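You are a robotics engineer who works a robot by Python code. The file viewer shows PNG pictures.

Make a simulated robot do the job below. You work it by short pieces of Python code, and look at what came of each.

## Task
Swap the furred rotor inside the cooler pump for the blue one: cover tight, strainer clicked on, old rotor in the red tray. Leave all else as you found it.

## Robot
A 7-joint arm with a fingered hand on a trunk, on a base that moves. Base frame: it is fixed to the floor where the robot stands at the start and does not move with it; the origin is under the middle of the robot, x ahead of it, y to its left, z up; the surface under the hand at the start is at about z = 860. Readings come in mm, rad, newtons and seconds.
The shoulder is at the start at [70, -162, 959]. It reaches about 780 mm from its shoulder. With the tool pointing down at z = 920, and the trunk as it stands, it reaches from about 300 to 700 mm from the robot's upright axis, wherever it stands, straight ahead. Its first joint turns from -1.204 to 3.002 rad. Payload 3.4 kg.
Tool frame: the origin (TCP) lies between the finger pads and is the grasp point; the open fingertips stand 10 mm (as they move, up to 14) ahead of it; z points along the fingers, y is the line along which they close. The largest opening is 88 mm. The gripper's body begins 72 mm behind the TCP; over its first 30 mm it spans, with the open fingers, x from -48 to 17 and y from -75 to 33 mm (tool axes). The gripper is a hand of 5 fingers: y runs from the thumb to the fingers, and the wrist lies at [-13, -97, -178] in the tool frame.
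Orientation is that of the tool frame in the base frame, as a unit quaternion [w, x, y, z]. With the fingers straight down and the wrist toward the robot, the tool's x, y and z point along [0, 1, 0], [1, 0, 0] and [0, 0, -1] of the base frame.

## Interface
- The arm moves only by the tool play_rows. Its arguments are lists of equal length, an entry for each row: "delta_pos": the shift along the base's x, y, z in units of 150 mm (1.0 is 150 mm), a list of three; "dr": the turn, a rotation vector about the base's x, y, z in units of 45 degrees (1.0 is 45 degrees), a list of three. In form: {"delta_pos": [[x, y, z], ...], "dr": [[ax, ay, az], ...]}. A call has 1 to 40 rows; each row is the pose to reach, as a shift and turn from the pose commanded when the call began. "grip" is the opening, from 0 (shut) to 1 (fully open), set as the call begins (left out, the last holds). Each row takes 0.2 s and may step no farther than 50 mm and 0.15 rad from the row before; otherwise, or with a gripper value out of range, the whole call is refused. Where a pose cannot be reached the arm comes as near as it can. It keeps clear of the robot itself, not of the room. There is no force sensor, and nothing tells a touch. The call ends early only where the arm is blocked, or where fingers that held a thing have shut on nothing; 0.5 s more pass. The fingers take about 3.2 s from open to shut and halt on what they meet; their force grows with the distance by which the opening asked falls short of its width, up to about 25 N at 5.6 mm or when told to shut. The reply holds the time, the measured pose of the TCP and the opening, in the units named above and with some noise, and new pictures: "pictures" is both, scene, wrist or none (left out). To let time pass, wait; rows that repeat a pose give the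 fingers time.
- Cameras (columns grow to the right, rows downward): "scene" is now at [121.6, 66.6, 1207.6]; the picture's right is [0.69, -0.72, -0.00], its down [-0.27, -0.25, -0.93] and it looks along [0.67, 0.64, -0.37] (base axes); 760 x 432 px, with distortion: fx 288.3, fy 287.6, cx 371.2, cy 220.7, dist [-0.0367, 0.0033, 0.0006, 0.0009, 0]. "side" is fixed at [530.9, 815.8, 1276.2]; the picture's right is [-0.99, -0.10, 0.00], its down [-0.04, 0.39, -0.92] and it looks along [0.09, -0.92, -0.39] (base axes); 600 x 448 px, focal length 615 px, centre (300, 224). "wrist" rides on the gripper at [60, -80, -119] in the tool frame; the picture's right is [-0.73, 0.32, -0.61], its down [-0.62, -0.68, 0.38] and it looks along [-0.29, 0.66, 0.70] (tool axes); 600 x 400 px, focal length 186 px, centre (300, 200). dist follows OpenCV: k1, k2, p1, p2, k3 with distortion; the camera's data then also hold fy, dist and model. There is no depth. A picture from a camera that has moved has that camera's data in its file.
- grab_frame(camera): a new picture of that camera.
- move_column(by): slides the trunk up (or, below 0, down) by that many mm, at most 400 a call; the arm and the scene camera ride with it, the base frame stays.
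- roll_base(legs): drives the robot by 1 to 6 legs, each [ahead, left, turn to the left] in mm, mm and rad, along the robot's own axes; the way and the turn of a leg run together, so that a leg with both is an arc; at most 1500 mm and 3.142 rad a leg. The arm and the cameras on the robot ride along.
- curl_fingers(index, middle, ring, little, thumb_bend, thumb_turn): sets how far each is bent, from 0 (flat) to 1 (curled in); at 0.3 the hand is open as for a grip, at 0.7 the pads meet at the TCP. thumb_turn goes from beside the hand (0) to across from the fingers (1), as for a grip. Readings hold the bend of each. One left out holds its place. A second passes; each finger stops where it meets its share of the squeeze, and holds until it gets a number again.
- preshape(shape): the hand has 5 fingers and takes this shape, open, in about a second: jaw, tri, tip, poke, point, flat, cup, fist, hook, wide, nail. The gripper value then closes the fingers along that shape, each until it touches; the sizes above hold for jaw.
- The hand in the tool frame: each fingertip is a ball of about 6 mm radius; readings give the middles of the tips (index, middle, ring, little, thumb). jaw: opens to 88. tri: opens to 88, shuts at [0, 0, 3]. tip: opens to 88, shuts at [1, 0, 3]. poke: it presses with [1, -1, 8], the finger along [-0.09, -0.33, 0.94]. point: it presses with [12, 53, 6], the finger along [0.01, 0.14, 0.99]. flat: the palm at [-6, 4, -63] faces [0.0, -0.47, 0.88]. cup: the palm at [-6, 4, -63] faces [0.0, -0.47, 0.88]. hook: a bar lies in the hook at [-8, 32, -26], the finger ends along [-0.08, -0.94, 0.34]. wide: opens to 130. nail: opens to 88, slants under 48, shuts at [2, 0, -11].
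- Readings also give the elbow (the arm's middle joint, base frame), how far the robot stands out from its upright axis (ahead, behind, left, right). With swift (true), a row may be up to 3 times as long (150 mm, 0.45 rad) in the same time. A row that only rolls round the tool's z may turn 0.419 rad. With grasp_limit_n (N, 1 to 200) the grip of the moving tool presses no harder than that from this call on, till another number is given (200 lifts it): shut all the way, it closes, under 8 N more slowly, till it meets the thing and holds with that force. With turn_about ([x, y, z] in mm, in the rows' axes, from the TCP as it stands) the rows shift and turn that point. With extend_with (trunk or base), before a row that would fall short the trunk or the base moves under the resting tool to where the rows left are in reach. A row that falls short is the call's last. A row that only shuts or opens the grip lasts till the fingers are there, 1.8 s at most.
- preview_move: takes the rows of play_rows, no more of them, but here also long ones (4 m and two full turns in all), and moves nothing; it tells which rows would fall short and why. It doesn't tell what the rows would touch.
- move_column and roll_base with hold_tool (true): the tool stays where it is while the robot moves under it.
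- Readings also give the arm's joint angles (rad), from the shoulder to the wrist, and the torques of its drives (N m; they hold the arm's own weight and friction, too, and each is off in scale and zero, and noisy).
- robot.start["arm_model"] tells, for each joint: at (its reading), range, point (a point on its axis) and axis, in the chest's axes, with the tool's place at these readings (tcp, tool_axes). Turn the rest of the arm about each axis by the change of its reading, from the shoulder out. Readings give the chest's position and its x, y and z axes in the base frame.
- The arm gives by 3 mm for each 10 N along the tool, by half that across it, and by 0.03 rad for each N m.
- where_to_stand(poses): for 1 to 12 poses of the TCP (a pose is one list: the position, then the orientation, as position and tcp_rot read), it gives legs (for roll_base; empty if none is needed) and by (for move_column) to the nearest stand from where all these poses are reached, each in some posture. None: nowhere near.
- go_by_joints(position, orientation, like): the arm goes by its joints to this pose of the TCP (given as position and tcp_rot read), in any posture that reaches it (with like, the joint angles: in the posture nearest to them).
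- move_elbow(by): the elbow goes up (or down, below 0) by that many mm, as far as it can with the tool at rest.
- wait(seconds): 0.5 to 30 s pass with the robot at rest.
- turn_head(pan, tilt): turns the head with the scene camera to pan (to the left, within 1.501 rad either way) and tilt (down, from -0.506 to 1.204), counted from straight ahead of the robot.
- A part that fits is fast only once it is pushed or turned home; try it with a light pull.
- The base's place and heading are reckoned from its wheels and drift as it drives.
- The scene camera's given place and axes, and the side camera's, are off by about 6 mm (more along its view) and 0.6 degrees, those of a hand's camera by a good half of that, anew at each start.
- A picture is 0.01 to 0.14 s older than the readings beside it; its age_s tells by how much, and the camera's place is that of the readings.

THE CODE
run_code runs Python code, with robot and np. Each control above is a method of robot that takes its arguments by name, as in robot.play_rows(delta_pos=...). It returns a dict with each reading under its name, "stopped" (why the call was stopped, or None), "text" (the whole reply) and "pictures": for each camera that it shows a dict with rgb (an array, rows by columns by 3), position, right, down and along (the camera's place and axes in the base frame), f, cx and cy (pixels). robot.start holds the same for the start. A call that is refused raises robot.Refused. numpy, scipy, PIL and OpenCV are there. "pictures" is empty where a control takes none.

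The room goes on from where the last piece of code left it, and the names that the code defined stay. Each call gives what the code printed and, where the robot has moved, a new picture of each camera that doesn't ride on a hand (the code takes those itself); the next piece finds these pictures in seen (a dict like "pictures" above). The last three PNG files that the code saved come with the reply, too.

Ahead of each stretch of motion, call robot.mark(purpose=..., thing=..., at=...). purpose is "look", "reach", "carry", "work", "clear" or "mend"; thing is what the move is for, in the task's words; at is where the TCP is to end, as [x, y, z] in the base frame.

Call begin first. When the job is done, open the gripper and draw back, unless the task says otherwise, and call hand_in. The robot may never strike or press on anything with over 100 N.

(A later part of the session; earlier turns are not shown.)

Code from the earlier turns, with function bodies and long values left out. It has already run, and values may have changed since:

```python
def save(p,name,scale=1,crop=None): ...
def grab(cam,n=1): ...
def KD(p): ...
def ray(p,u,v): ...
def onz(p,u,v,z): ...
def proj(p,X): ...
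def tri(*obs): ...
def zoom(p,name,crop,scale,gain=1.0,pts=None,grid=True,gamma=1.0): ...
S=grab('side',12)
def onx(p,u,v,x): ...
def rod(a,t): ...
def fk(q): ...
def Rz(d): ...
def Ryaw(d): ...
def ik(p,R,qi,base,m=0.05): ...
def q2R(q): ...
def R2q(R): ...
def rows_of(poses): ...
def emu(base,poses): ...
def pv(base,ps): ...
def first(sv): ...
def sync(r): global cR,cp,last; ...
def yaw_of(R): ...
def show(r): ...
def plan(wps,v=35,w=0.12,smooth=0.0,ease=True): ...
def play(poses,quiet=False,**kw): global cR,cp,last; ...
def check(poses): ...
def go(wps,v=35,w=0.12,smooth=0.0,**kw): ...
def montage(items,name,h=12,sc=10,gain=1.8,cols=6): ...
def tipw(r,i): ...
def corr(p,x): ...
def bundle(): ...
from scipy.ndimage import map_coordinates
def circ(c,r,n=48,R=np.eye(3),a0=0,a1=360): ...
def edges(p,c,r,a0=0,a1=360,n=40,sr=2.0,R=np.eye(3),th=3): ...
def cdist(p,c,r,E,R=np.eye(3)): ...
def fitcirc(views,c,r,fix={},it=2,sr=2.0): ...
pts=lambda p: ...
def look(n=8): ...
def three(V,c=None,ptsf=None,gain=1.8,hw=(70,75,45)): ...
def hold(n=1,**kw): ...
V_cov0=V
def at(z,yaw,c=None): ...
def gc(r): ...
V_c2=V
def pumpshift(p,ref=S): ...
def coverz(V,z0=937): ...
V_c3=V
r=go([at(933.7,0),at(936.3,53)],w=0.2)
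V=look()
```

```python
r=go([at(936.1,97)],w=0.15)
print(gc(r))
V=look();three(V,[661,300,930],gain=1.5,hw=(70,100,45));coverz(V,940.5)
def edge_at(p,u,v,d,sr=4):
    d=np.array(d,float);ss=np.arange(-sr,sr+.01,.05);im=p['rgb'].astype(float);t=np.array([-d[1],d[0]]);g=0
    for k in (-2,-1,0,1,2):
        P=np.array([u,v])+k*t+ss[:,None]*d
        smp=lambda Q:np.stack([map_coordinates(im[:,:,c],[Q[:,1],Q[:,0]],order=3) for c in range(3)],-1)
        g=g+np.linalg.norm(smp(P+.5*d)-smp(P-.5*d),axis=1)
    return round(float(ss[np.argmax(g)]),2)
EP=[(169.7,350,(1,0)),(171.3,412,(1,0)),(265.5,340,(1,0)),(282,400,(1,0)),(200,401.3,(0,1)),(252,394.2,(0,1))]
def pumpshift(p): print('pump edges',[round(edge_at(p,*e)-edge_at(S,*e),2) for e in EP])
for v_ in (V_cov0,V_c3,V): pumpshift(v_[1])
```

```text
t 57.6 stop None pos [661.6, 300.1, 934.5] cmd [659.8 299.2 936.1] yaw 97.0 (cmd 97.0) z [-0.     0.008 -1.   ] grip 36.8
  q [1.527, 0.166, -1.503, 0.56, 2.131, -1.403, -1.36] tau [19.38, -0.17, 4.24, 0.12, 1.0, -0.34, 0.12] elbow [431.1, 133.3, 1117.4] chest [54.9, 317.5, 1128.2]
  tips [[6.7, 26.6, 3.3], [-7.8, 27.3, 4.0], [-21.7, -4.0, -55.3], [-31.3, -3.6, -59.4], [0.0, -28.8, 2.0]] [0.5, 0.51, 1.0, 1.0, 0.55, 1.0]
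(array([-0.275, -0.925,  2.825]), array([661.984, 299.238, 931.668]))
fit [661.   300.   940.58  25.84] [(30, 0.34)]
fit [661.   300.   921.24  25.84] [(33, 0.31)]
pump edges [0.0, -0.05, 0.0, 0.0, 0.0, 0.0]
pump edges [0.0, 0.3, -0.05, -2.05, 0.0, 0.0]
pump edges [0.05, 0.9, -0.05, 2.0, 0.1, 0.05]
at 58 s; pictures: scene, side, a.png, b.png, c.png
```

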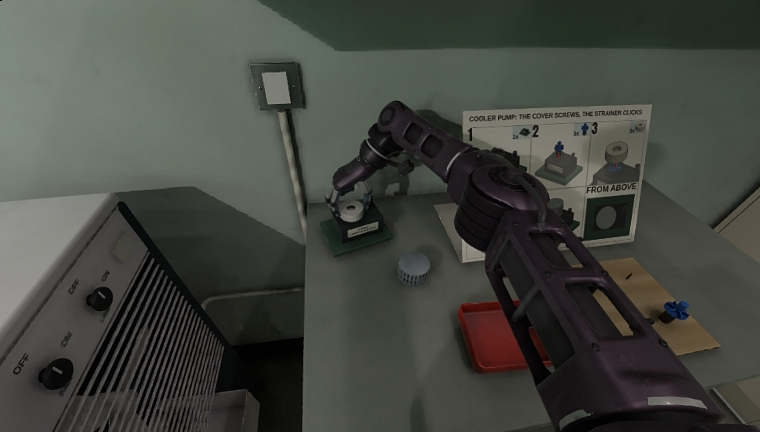

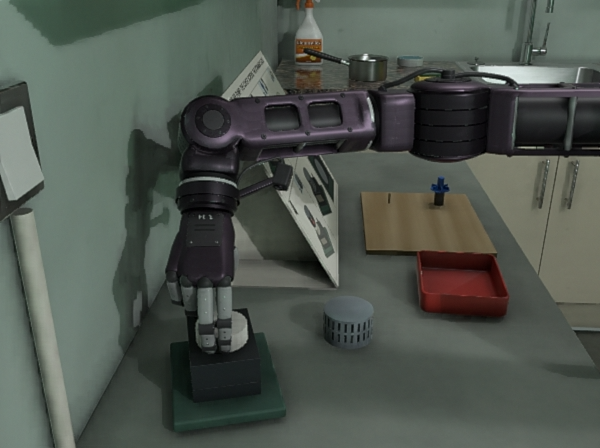

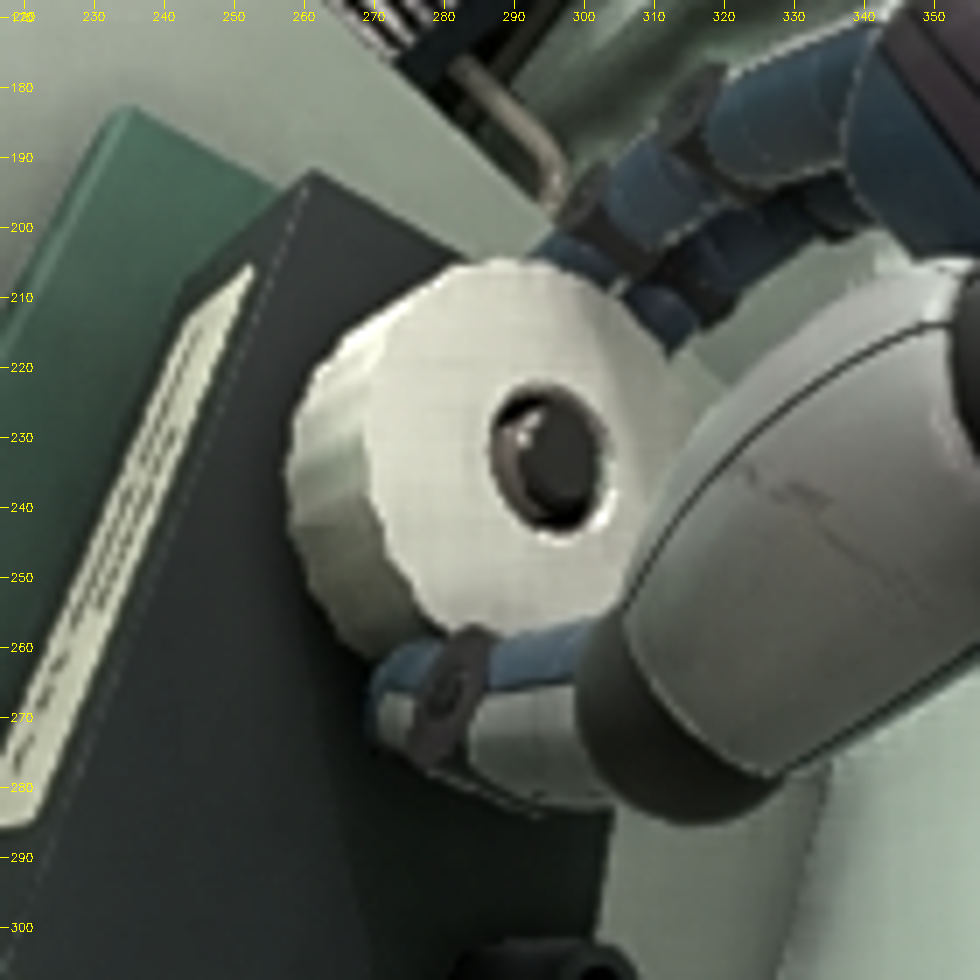

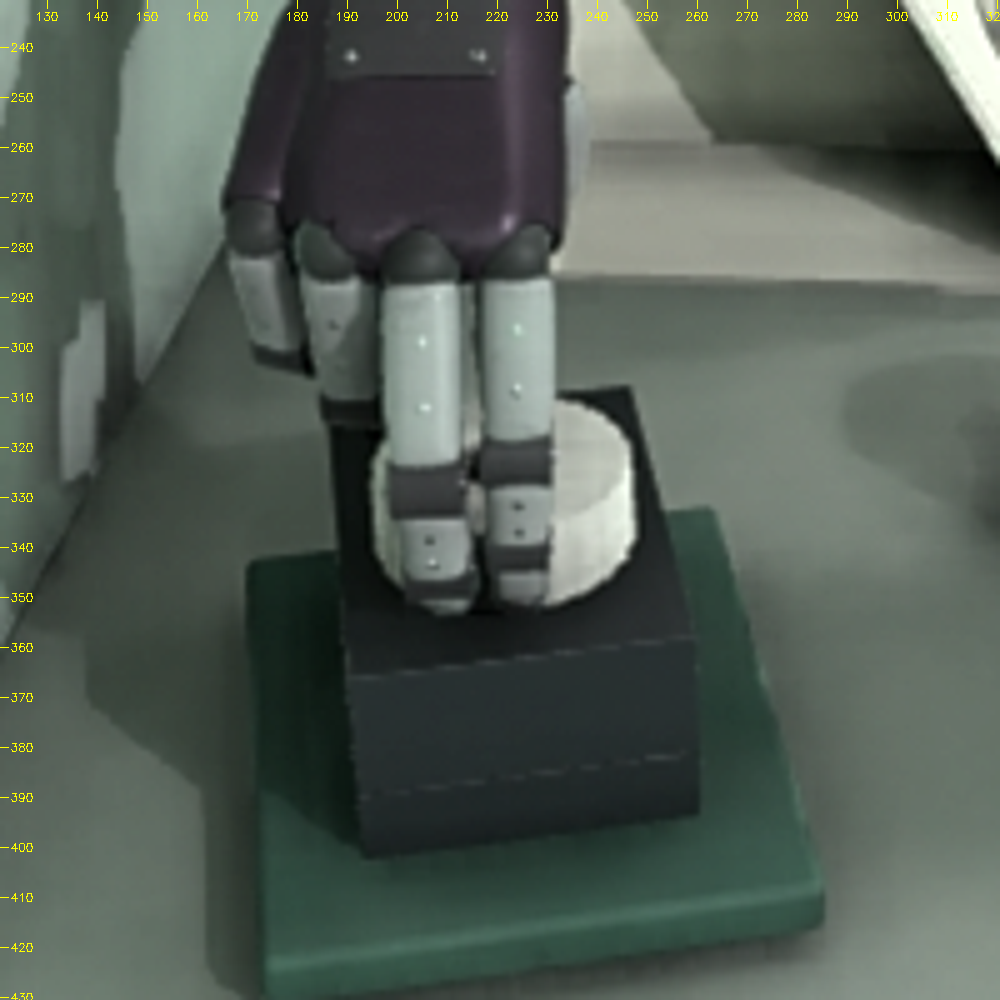

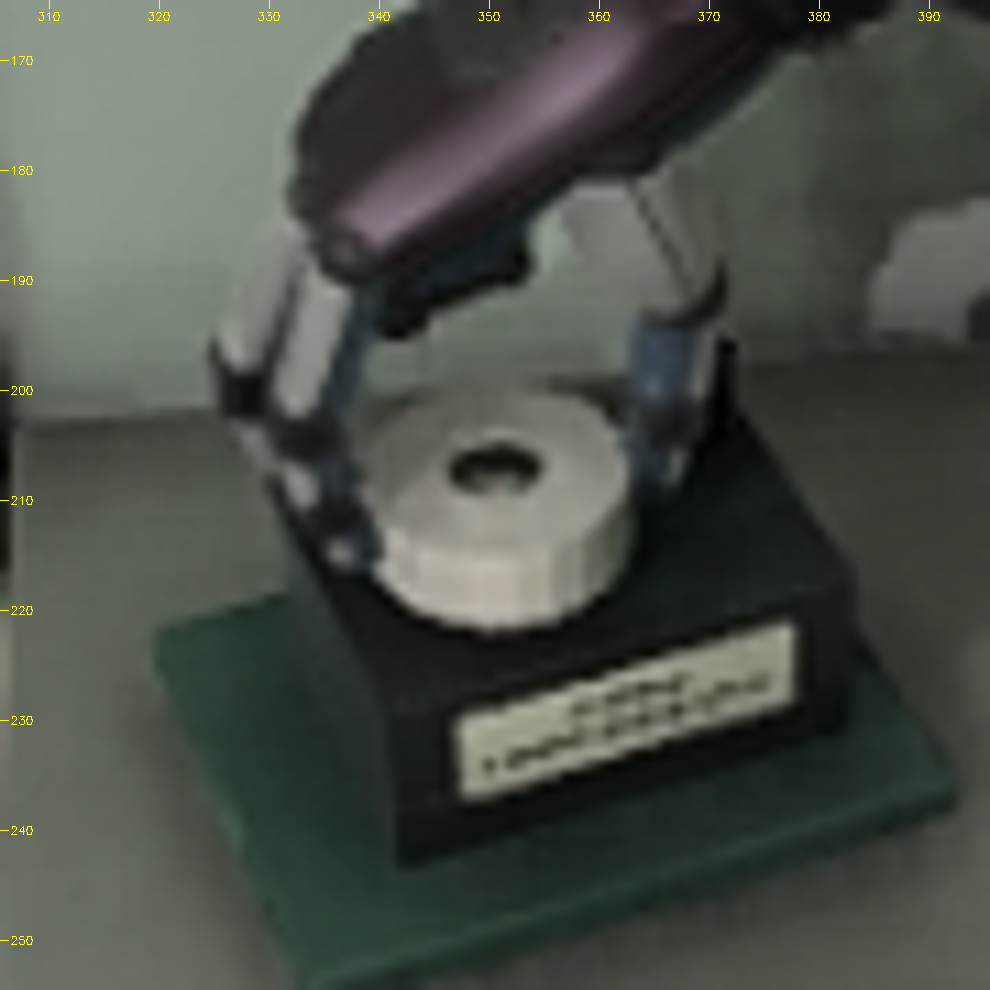

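```python
robot.mark(purpose='work',thing='cover',at=[660,299,937])
r=hold(1,grip=0.71,quiet=True)
r=go([at(933.7,-44)],w=0.3,quiet=True)
r=hold(1,grip=0.0);print(gc(r))
r=go([at(934.2,0),at(937,15)],w=0.17)
print(gc(r))
V=look();three(V,[661,300,930],gain=1.5,hw=(70,100,45));coverz(V,941.5);pumpshift(V[1])
```

```text
t 63.8 stop None pos [659.7, 300.9, 934.2] cmd [659.8 299.2 933.7] yaw -43.7 (cmd -44.0) z [-0.004 -0.002 -1.   ] grip 38.7
  q [1.864, 0.03, -2.169, 1.206, 1.443, -1.346, 1.944] tau [14.37, 2.22, 2.54, -2.1, -0.46, -0.54, -0.02] elbow [422.1, 170.0, 1202.1] chest [52.8, 318.7, 1128.7]
  tips [[8.2, 27.7, 2.4], [-7.2, 28.4, 3.4], [-20.6, -5.2, -53.4], [-30.8, -6.1, -58.1], [1.2, -27.6, 2.2]] [0.5, 0.5, 1.0, 1.0, 0.55, 1.0]
(array([0.85 , 0.225, 2.55 ]), array([660.44 , 301.355, 931.647]))
t 66.1 stop None pos [658.6, 301.1, 935.0] cmd [659.8 299.2 937. ] yaw 15.0 (cmd 15.0) z [ 0.001 -0.006 -1.   ] grip 37.0
  q [1.831, 0.365, -2.04, 1.484, 1.265, -0.824, 1.068] tau [17.02, 1.66, 5.19, -2.63, -0.86, 0.19, 0.01] elbow [413.1, 68.3, 1189.8] chest [52.7, 316.5, 1129.7]
  tips [[9.1, 27.0, 3.3], [-7.2, 28.4, 3.4], [-21.0, -3.8, -54.7], [-30.8, -4.7, -59.3], [-0.7, -28.2, 2.0]] [0.5, 0.5, 1.0, 1.0, 0.55, 1.0]
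(array([ 0.125, -0.25 ,  2.675]), array([658.328, 301.141, 932.325]))
fit [661.   300.   940.55  25.84] [(40, 0.2)]
fit [661.   300.   922.    25.84] [(40, 0.15)]
pump edges [0.05, 0.9, 0.15, 0.0, 0.2, 0.05]
at 66 s; pictures: scene, side, a.png, b.png, c.png
```

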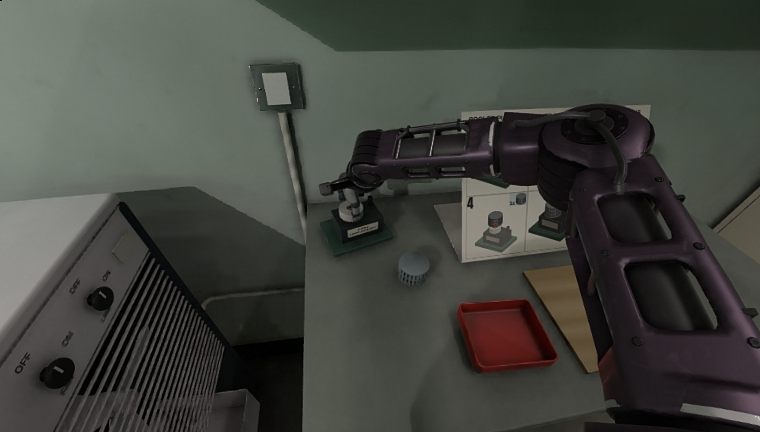

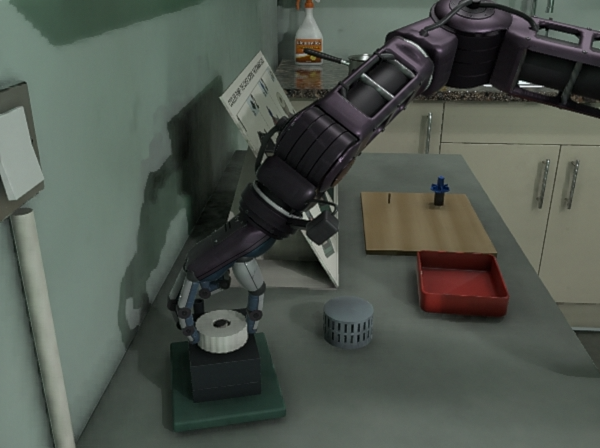

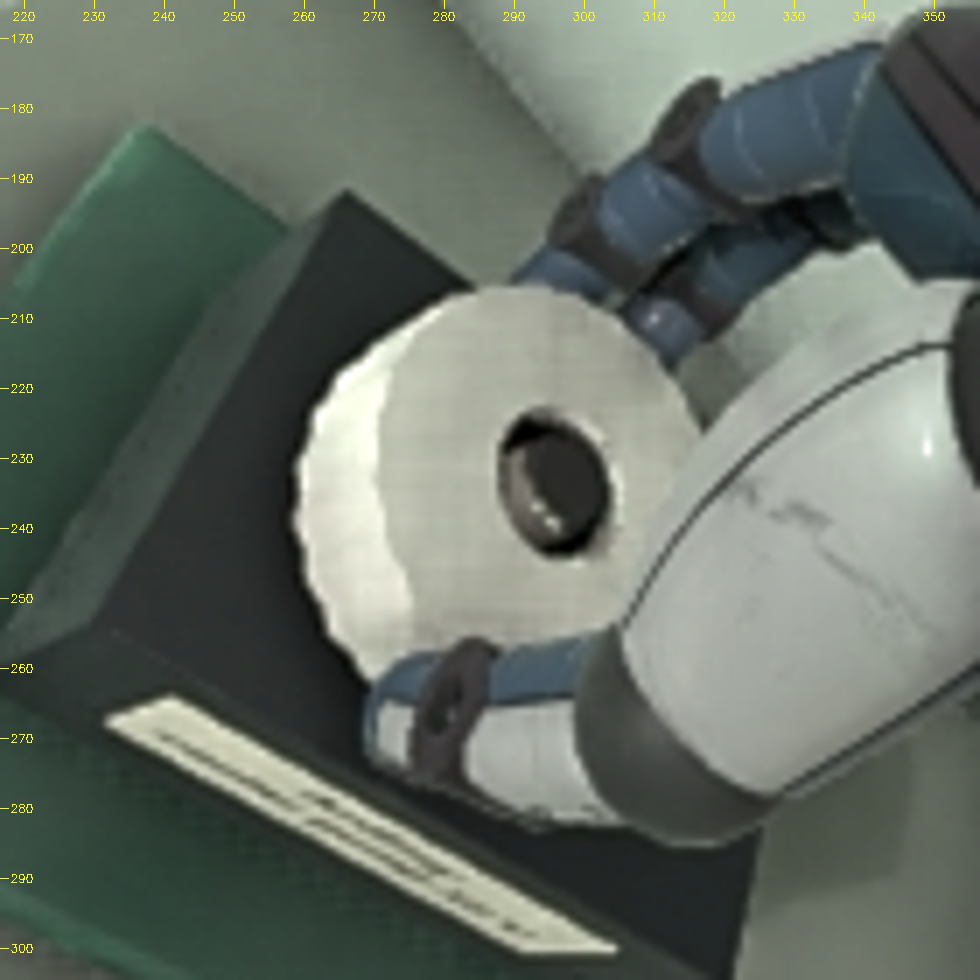

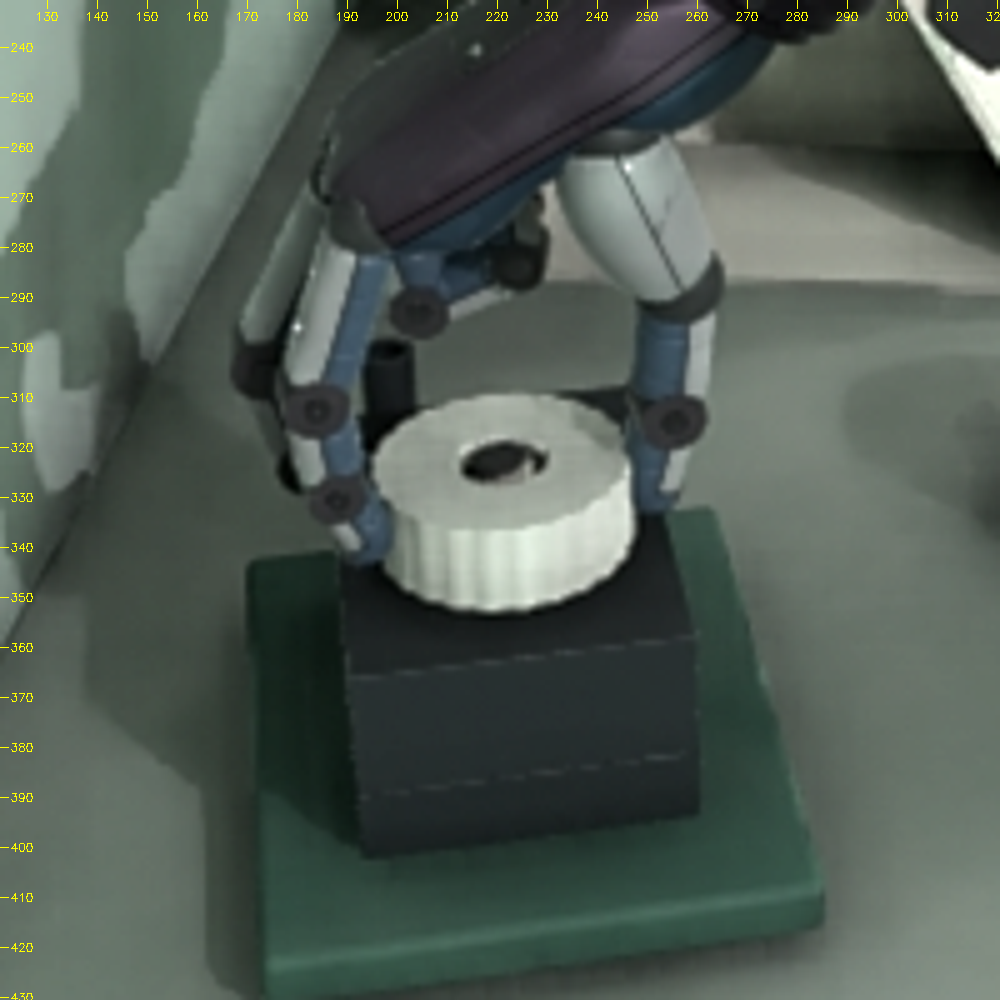

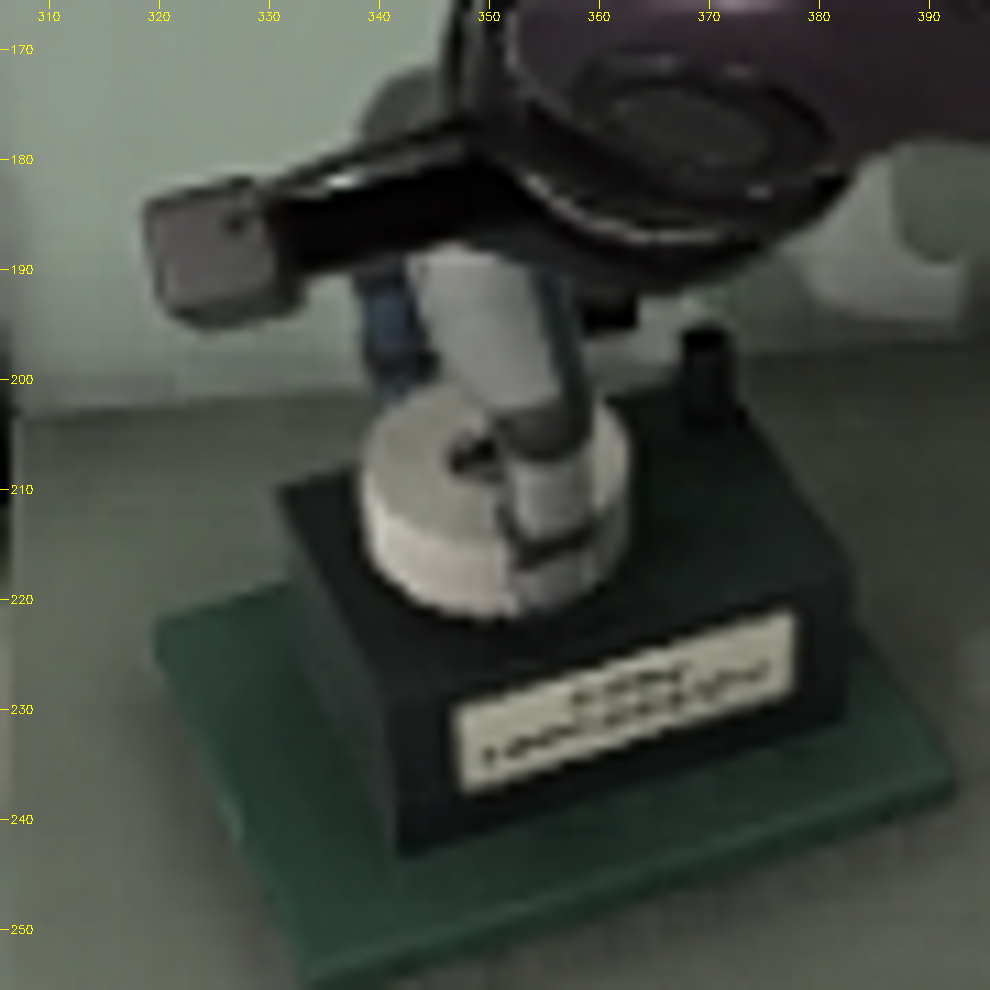

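```python
V_c4=V;r_c4=r
r=go([at(936.8,80),at(938,97)],w=0.18)
print(gc(r))
V=look();three(V,[661,300,930],gain=1.5,hw=(70,100,45));coverz(V,942.5);pumpshift(V[1])
```

```text
t 68.5 stop None pos [659.3, 299.6, 935.8] cmd [659.8 299.2 938. ] yaw 97.1 (cmd 97.0) z [-0.002  0.002 -1.   ] grip 37.5
  q [1.522, 0.161, -1.484, 0.552, 2.108, -1.414, -1.36] tau [19.68, 0.07, 4.42, -0.16, 0.73, 0.51, -0.04] elbow [431.5, 135.3, 1116.8] chest [52.9, 316.0, 1129.6]
  tips [[8.3, 27.5, 2.6], [-7.2, 28.4, 3.4], [-21.0, -3.8, -54.7], [-30.8, -4.7, -59.3], [1.3, -28.9, 2.6]] [0.5, 0.5, 1.0, 1.0, 0.55, 0.99]
(array([ 0.925, -0.475,  2.8  ]), array([658.435, 299.019, 933.001]))
fit [661.   300.   941.78  25.84] [(31, 0.35)]
fit [661.   300.   922.77  25.84] [(37, 0.24)]
pump edges [0.05, 0.9, -0.05, 0.5, 0.15, 0.05]
at 69 s; pictures: scene, side, a.png, b.png, c.png
```

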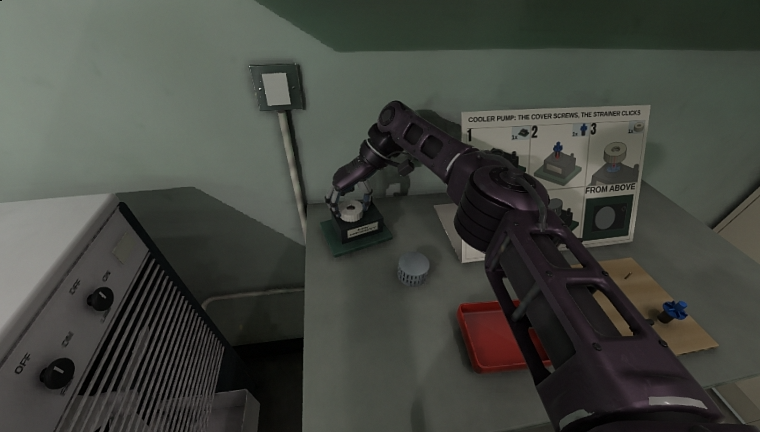

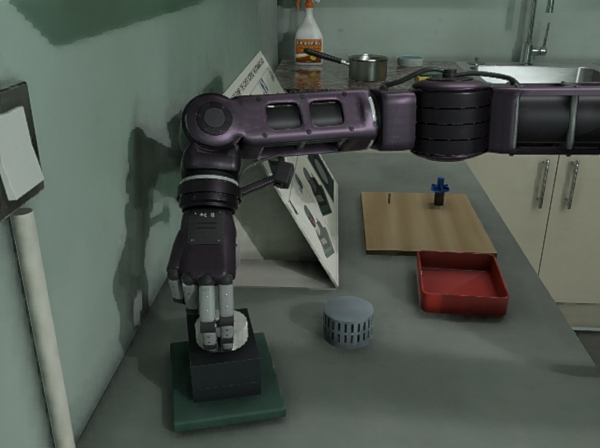

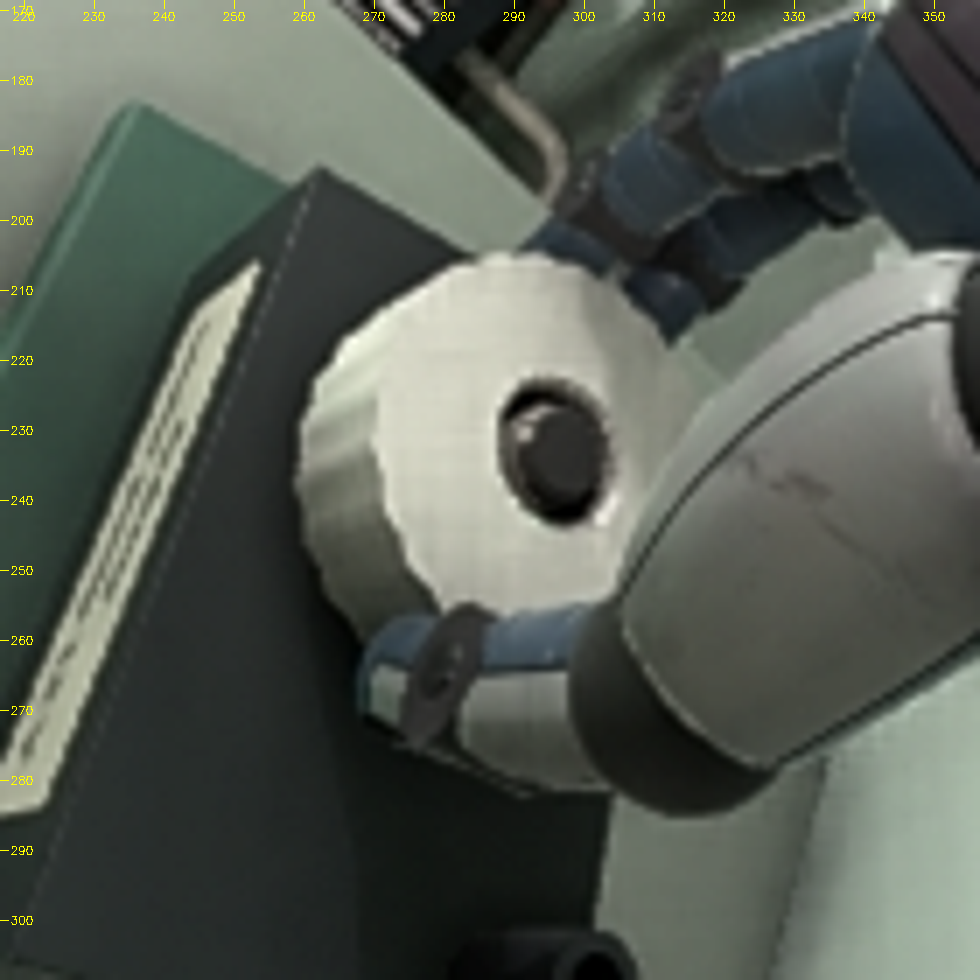

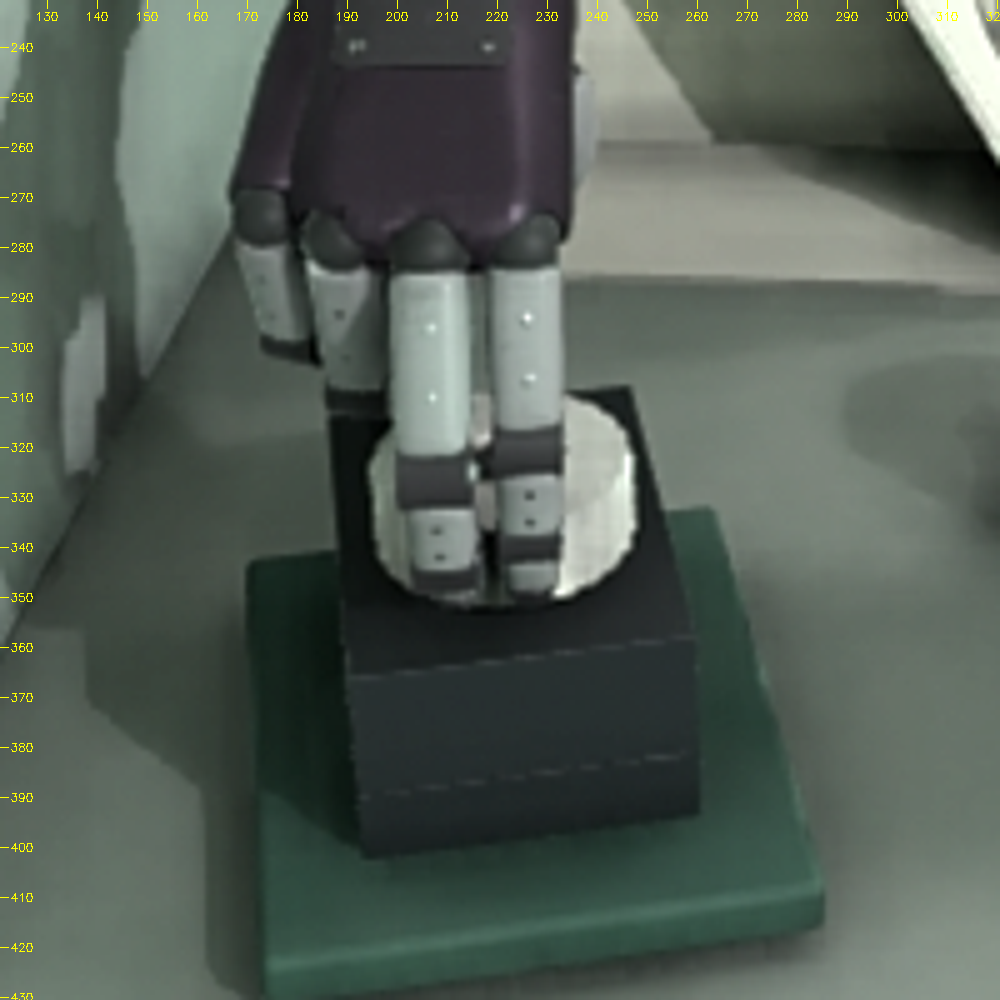

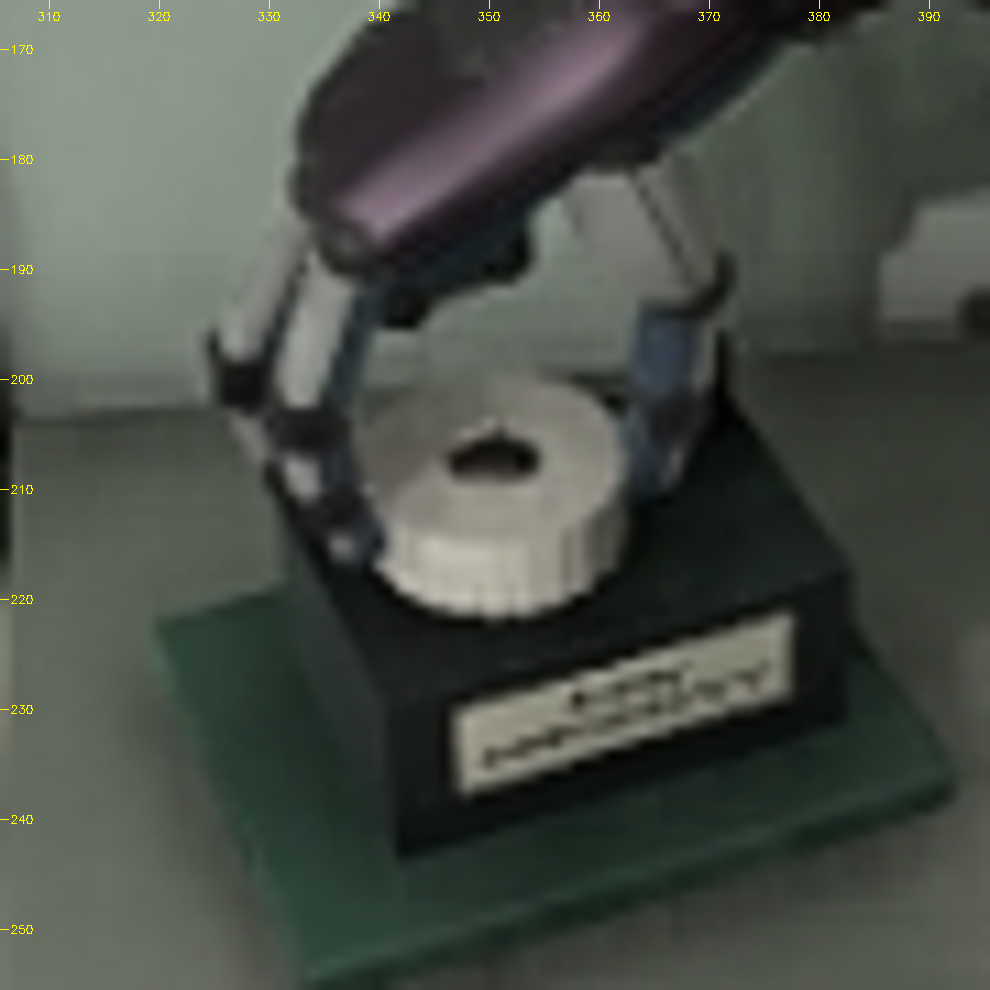

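```python
robot.mark(purpose='work',thing='cover',at=[660,299,938])
r=hold(1,grip=0.71,quiet=True)
r=go([at(934.8,-44)],w=0.3)
V=look();coverz(V,941.5)
r=hold(1,grip=0.0);print(gc(r))
r=go([at(935.3,15),at(938.3,35)],w=0.18)
print(gc(r))
V=look();three(V,[661,300,930],gain=1.5,hw=(70,100,45));coverz(V,943);pumpshift(V[1])
```

```text
t 72.5 stop None pos [659.5, 299.9, 936.1] cmd [659.8 299.2 934.8] yaw -44.0 (cmd -44.0) z [-0.001 -0.003 -1.   ] grip 61.5
  q [1.874, 0.024, -2.187, 1.208, 1.456, -1.339, 1.953] tau [14.5, 0.79, 2.82, -2.1, -0.3, -0.13, 0.08] elbow [423.9, 173.0, 1209.1] chest [52.8, 316.4, 1128.9]
  tips [[6.4, 37.7, 3.3], [-7.6, 37.1, 3.0], [-20.8, -6.4, -46.5], [-30.7, -7.6, -52.5], [-0.2, -39.1, 1.7]] [0.41, 0.42, 0.95, 0.96, 0.43, 0.99]
fit [661.   300.   941.12  25.84] [(31, 0.2)]
fit [661.   300.   922.75  25.84] [(39, 0.18)]
t 74.1 stop None pos [657.1, 299.9, 933.6] cmd [659.8 299.2 934.8] yaw -43.8 (cmd -44.0) z [-0.001 -0.003 -1.   ] grip 38.3
  q [1.873, 0.024, -2.185, 1.208, 1.456, -1.337, 1.951] tau [15.34, 2.0, 3.18, -3.22, -0.75, -0.2, 0.03] elbow [419.8, 170.4, 1203.5] chest [52.4, 316.4, 1128.9]
  tips [[7.8, 28.2, 2.8], [-7.5, 28.2, 2.3], [-21.1, -6.7, -51.0], [-30.6, -6.2, -55.7], [0.4, -28.8, 2.5]] [0.5, 0.5, 0.99, 0.99, 0.55, 1.0]
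(array([ 0.275, -0.3  ,  2.525]), array([657.071, 300.3  , 931.074]))
t 76.5 stop None pos [660.5, 300.4, 935.9] cmd [659.8 299.2 938.3] yaw 35.0 (cmd 35.0) z [-0.    -0.004 -1.   ] grip 37.7
  q [1.777, 0.426, -1.963, 1.412, 1.525, -0.705, 0.464] tau [17.5, 0.36, 7.15, -2.0, -0.39, 1.19, 0.1] elbow [409.2, 50.1, 1176.0] chest [52.6, 315.3, 1128.8]
  tips [[7.8, 28.2, 2.8], [-7.5, 28.2, 2.3], [-20.6, -4.4, -55.5], [-30.4, -4.9, -59.1], [0.7, -28.4, 4.0]] [0.5, 0.5, 1.0, 1.0, 0.55, 1.0]
(array([ 0.425, -0.1  ,  3.275]), array([660.174, 300.676, 932.624]))
fit [661.   300.   941.81  25.84] [(40, 0.19)]
fit [661.   300.   923.22  25.84] [(40, 0.21)]
pump edges [0.05, 0.85, 0.15, 0.15, 0.15, 0.05]
at 76 s; pictures: scene, side, a.png, b.png, c.png
```

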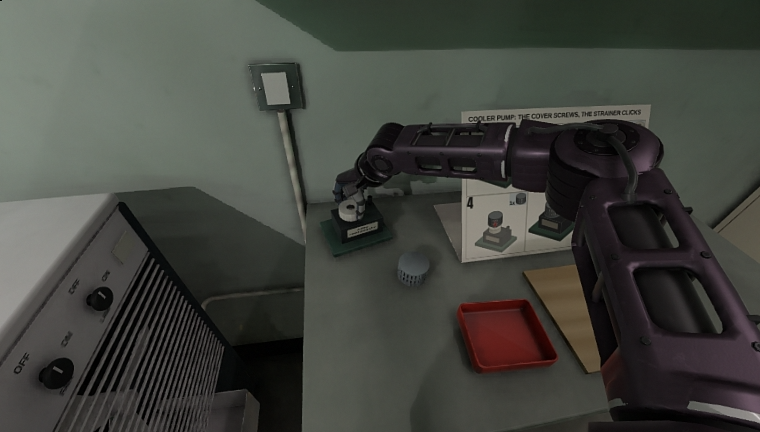

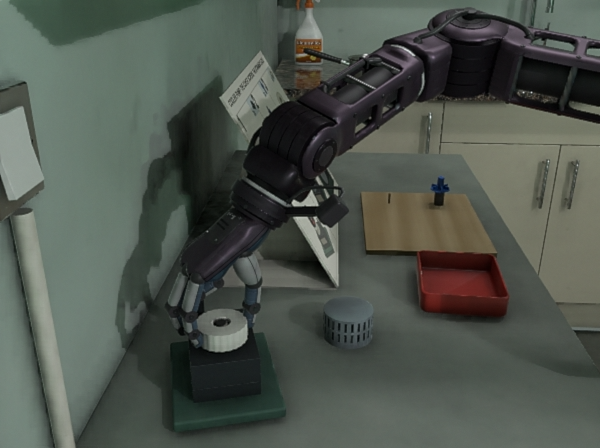

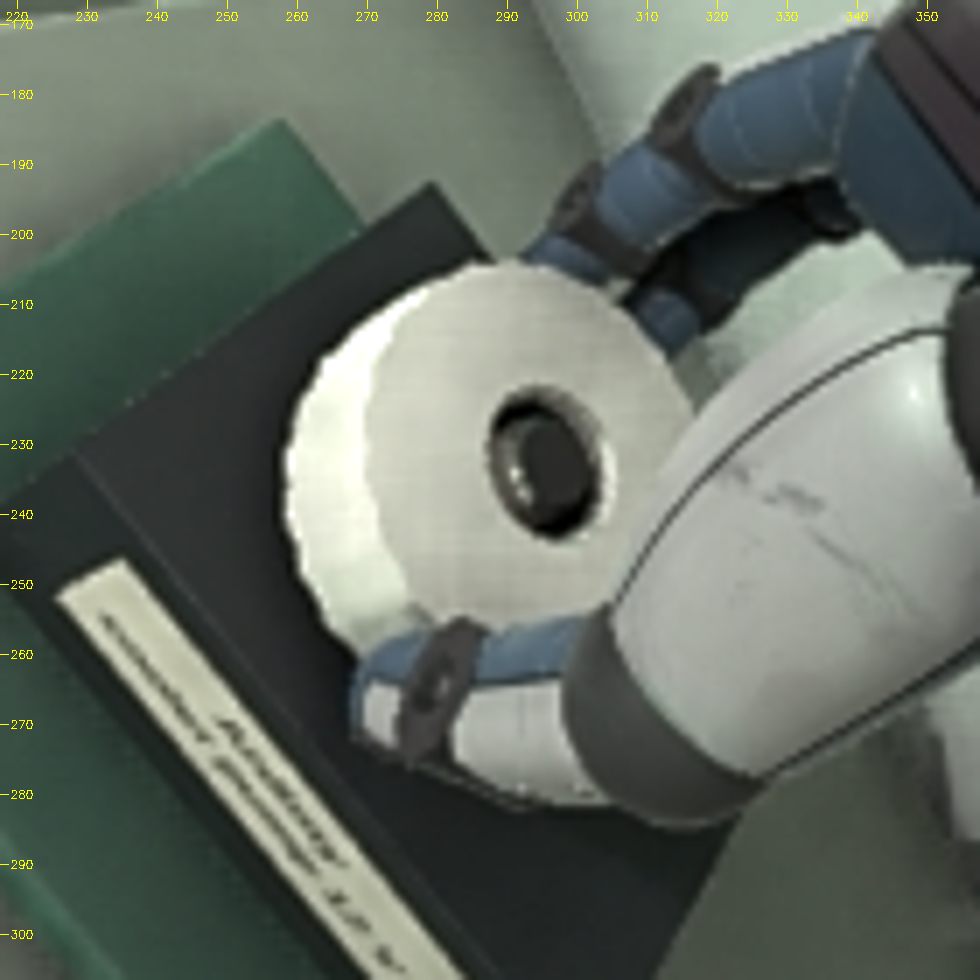

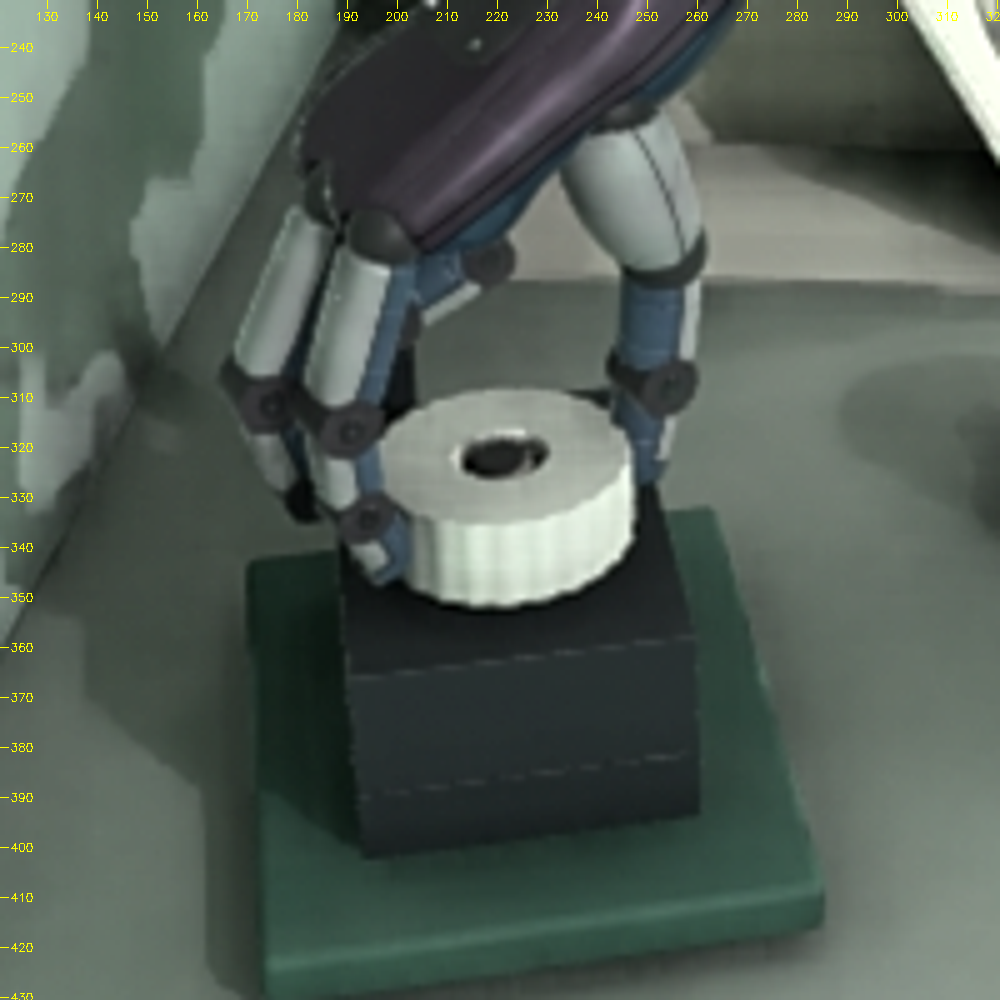

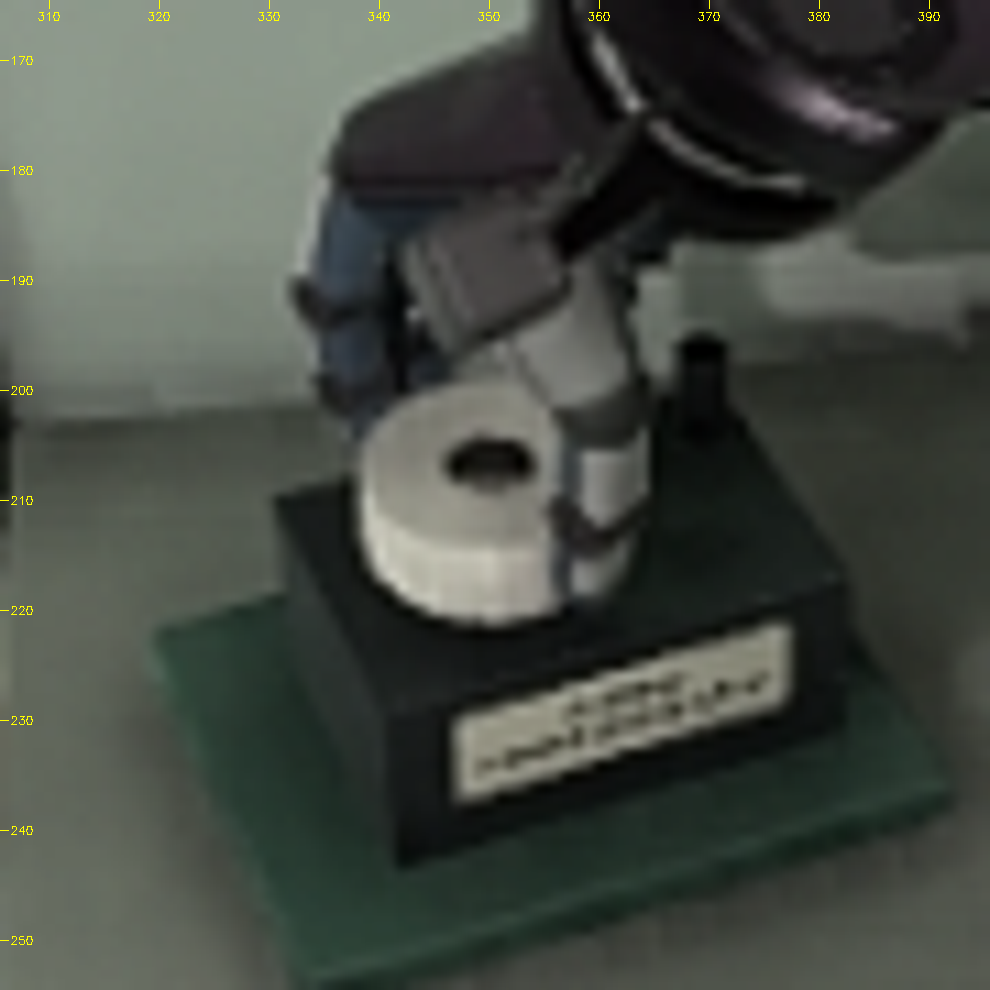

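```python
r=go([at(938,80),at(939,97)],w=0.18)
print(gc(r))
V=look();coverz(V,943.5);pumpshift(V[1]);zoom(V[0],'a.png',(220,170,360,310),6,1.5)
```

```text
t 78.6 stop None pos [661.7, 299.3, 935.9] cmd [659.8 299.2 939. ] yaw 96.9 (cmd 97.0) z [ 0.002  0.004 -1.   ] grip 37.5
  q [1.532, 0.175, -1.515, 0.583, 2.136, -1.393, -1.347] tau [19.85, -0.59, 4.79, 0.34, 1.13, -0.03, 0.07] elbow [431.1, 128.2, 1121.3] chest [54.0, 316.7, 1129.3]
  tips [[7.8, 28.2, 2.8], [-7.5, 28.2, 2.3], [-20.6, -4.4, -55.5], [-30.4, -4.9, -59.1], [0.7, -28.4, 4.0]] [0.49, 0.5, 1.0, 1.0, 0.55, 1.0]
(array([ 0.425, -0.1  ,  3.275]), array([661.296, 299.163, 932.624]))
fit [661.   300.   942.86  25.84] [(28, 0.35)]
fit [661.   300.   923.86  25.84] [(35, 0.32)]
pump edges [0.05, 0.9, 0.0, 0.05, 0.15, 0.05]
at 79 s; pictures: scene, side, a.png
```

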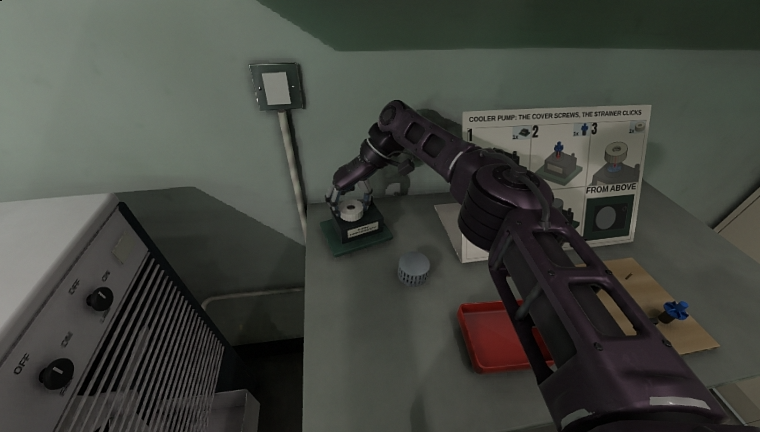

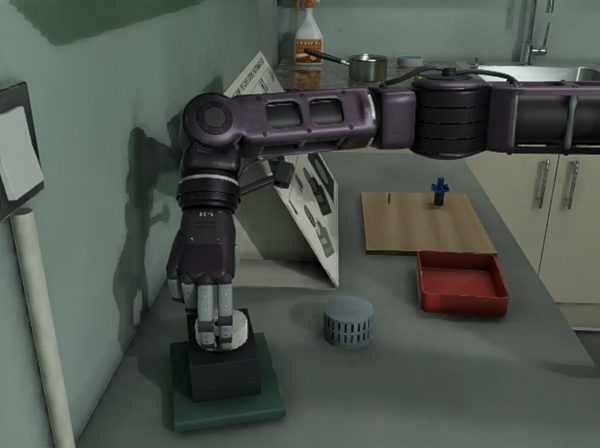

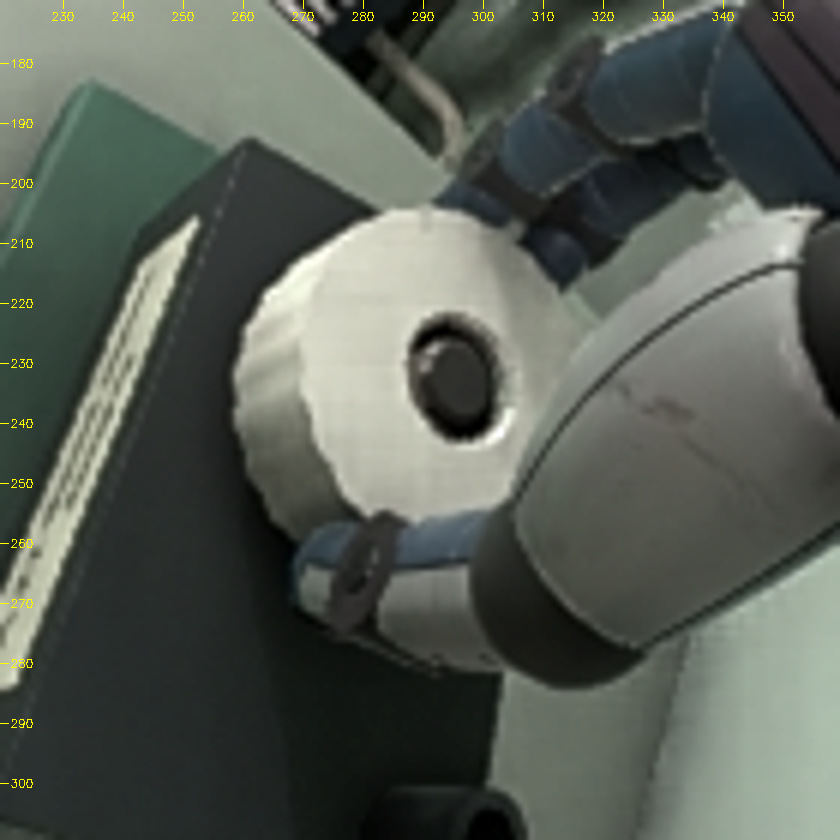

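```python
robot.mark(purpose='work',thing='cover',at=[660,299,939])
r=hold(1,grip=0.71,quiet=True)
r=go([at(936,-44)],w=0.3,quiet=True)
r=hold(1,grip=0.0);print(gc(r))
r=go([at(936.5,5),at(939.3,25)],w=0.18)
print(gc(r))
V=look();three(V,[661,300,930],gain=1.5,hw=(70,100,45));coverz(V,944);pumpshift(V[1])
```

```text
t 84.1 stop None pos [658.5, 300.6, 936.0] cmd [659.8 299.2 936. ] yaw -43.8 (cmd -44.0) z [-0.005  0.002 -1.   ] grip 38.4
  q [1.869, 0.031, -2.166, 1.204, 1.447, -1.353, 1.941] tau [14.65, 1.35, 3.2, -3.12, -0.62, -0.21, 0.04] elbow [422.1, 165.4, 1203.0] chest [53.6, 316.8, 1128.4]
  tips [[7.3, 28.1, 3.2], [-8.5, 26.9, 3.0], [-21.3, -6.0, -51.0], [-30.5, -6.0, -56.5], [-0.2, -29.1, 2.4]] [0.5, 0.51, 0.98, 1.0, 0.55, 1.0]
(array([-0.4 , -0.8 ,  2.75]), array([657.632, 300.871, 933.255]))
t 86.3 stop None pos [660.2, 299.5, 941.2] cmd [659.8 299.2 939.3] yaw 25.3 (cmd 25.0) z [ 0.001  0.002 -1.   ] grip 37.7
  q [1.803, 0.408, -1.988, 1.456, 1.374, -0.756, 0.771] tau [14.34, 0.43, 5.22, -1.63, -0.18, 0.4, 0.0] elbow [408.1, 55.8, 1182.9] chest [52.8, 315.8, 1128.6]
  tips [[7.3, 28.1, 3.2], [-7.8, 27.4, 4.1], [-21.6, -3.6, -55.3], [-30.9, -4.9, -60.1], [0.1, -28.2, 2.4]] [0.5, 0.5, 1.0, 1.0, 0.55, 1.0]
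(array([-0.075, -0.225,  3.025]), array([660.032, 299.341, 938.175]))
fit [661.   300.   945.69  25.84] [(40, 0.2)]
fit [661.   300.   927.81  25.84] [(40, 0.1)]
pump edges [0.05, 0.9, 0.2, 0.05, 0.15, 0.05]
at 86 s; pictures: scene, side, a.png, b.png, c.png
```

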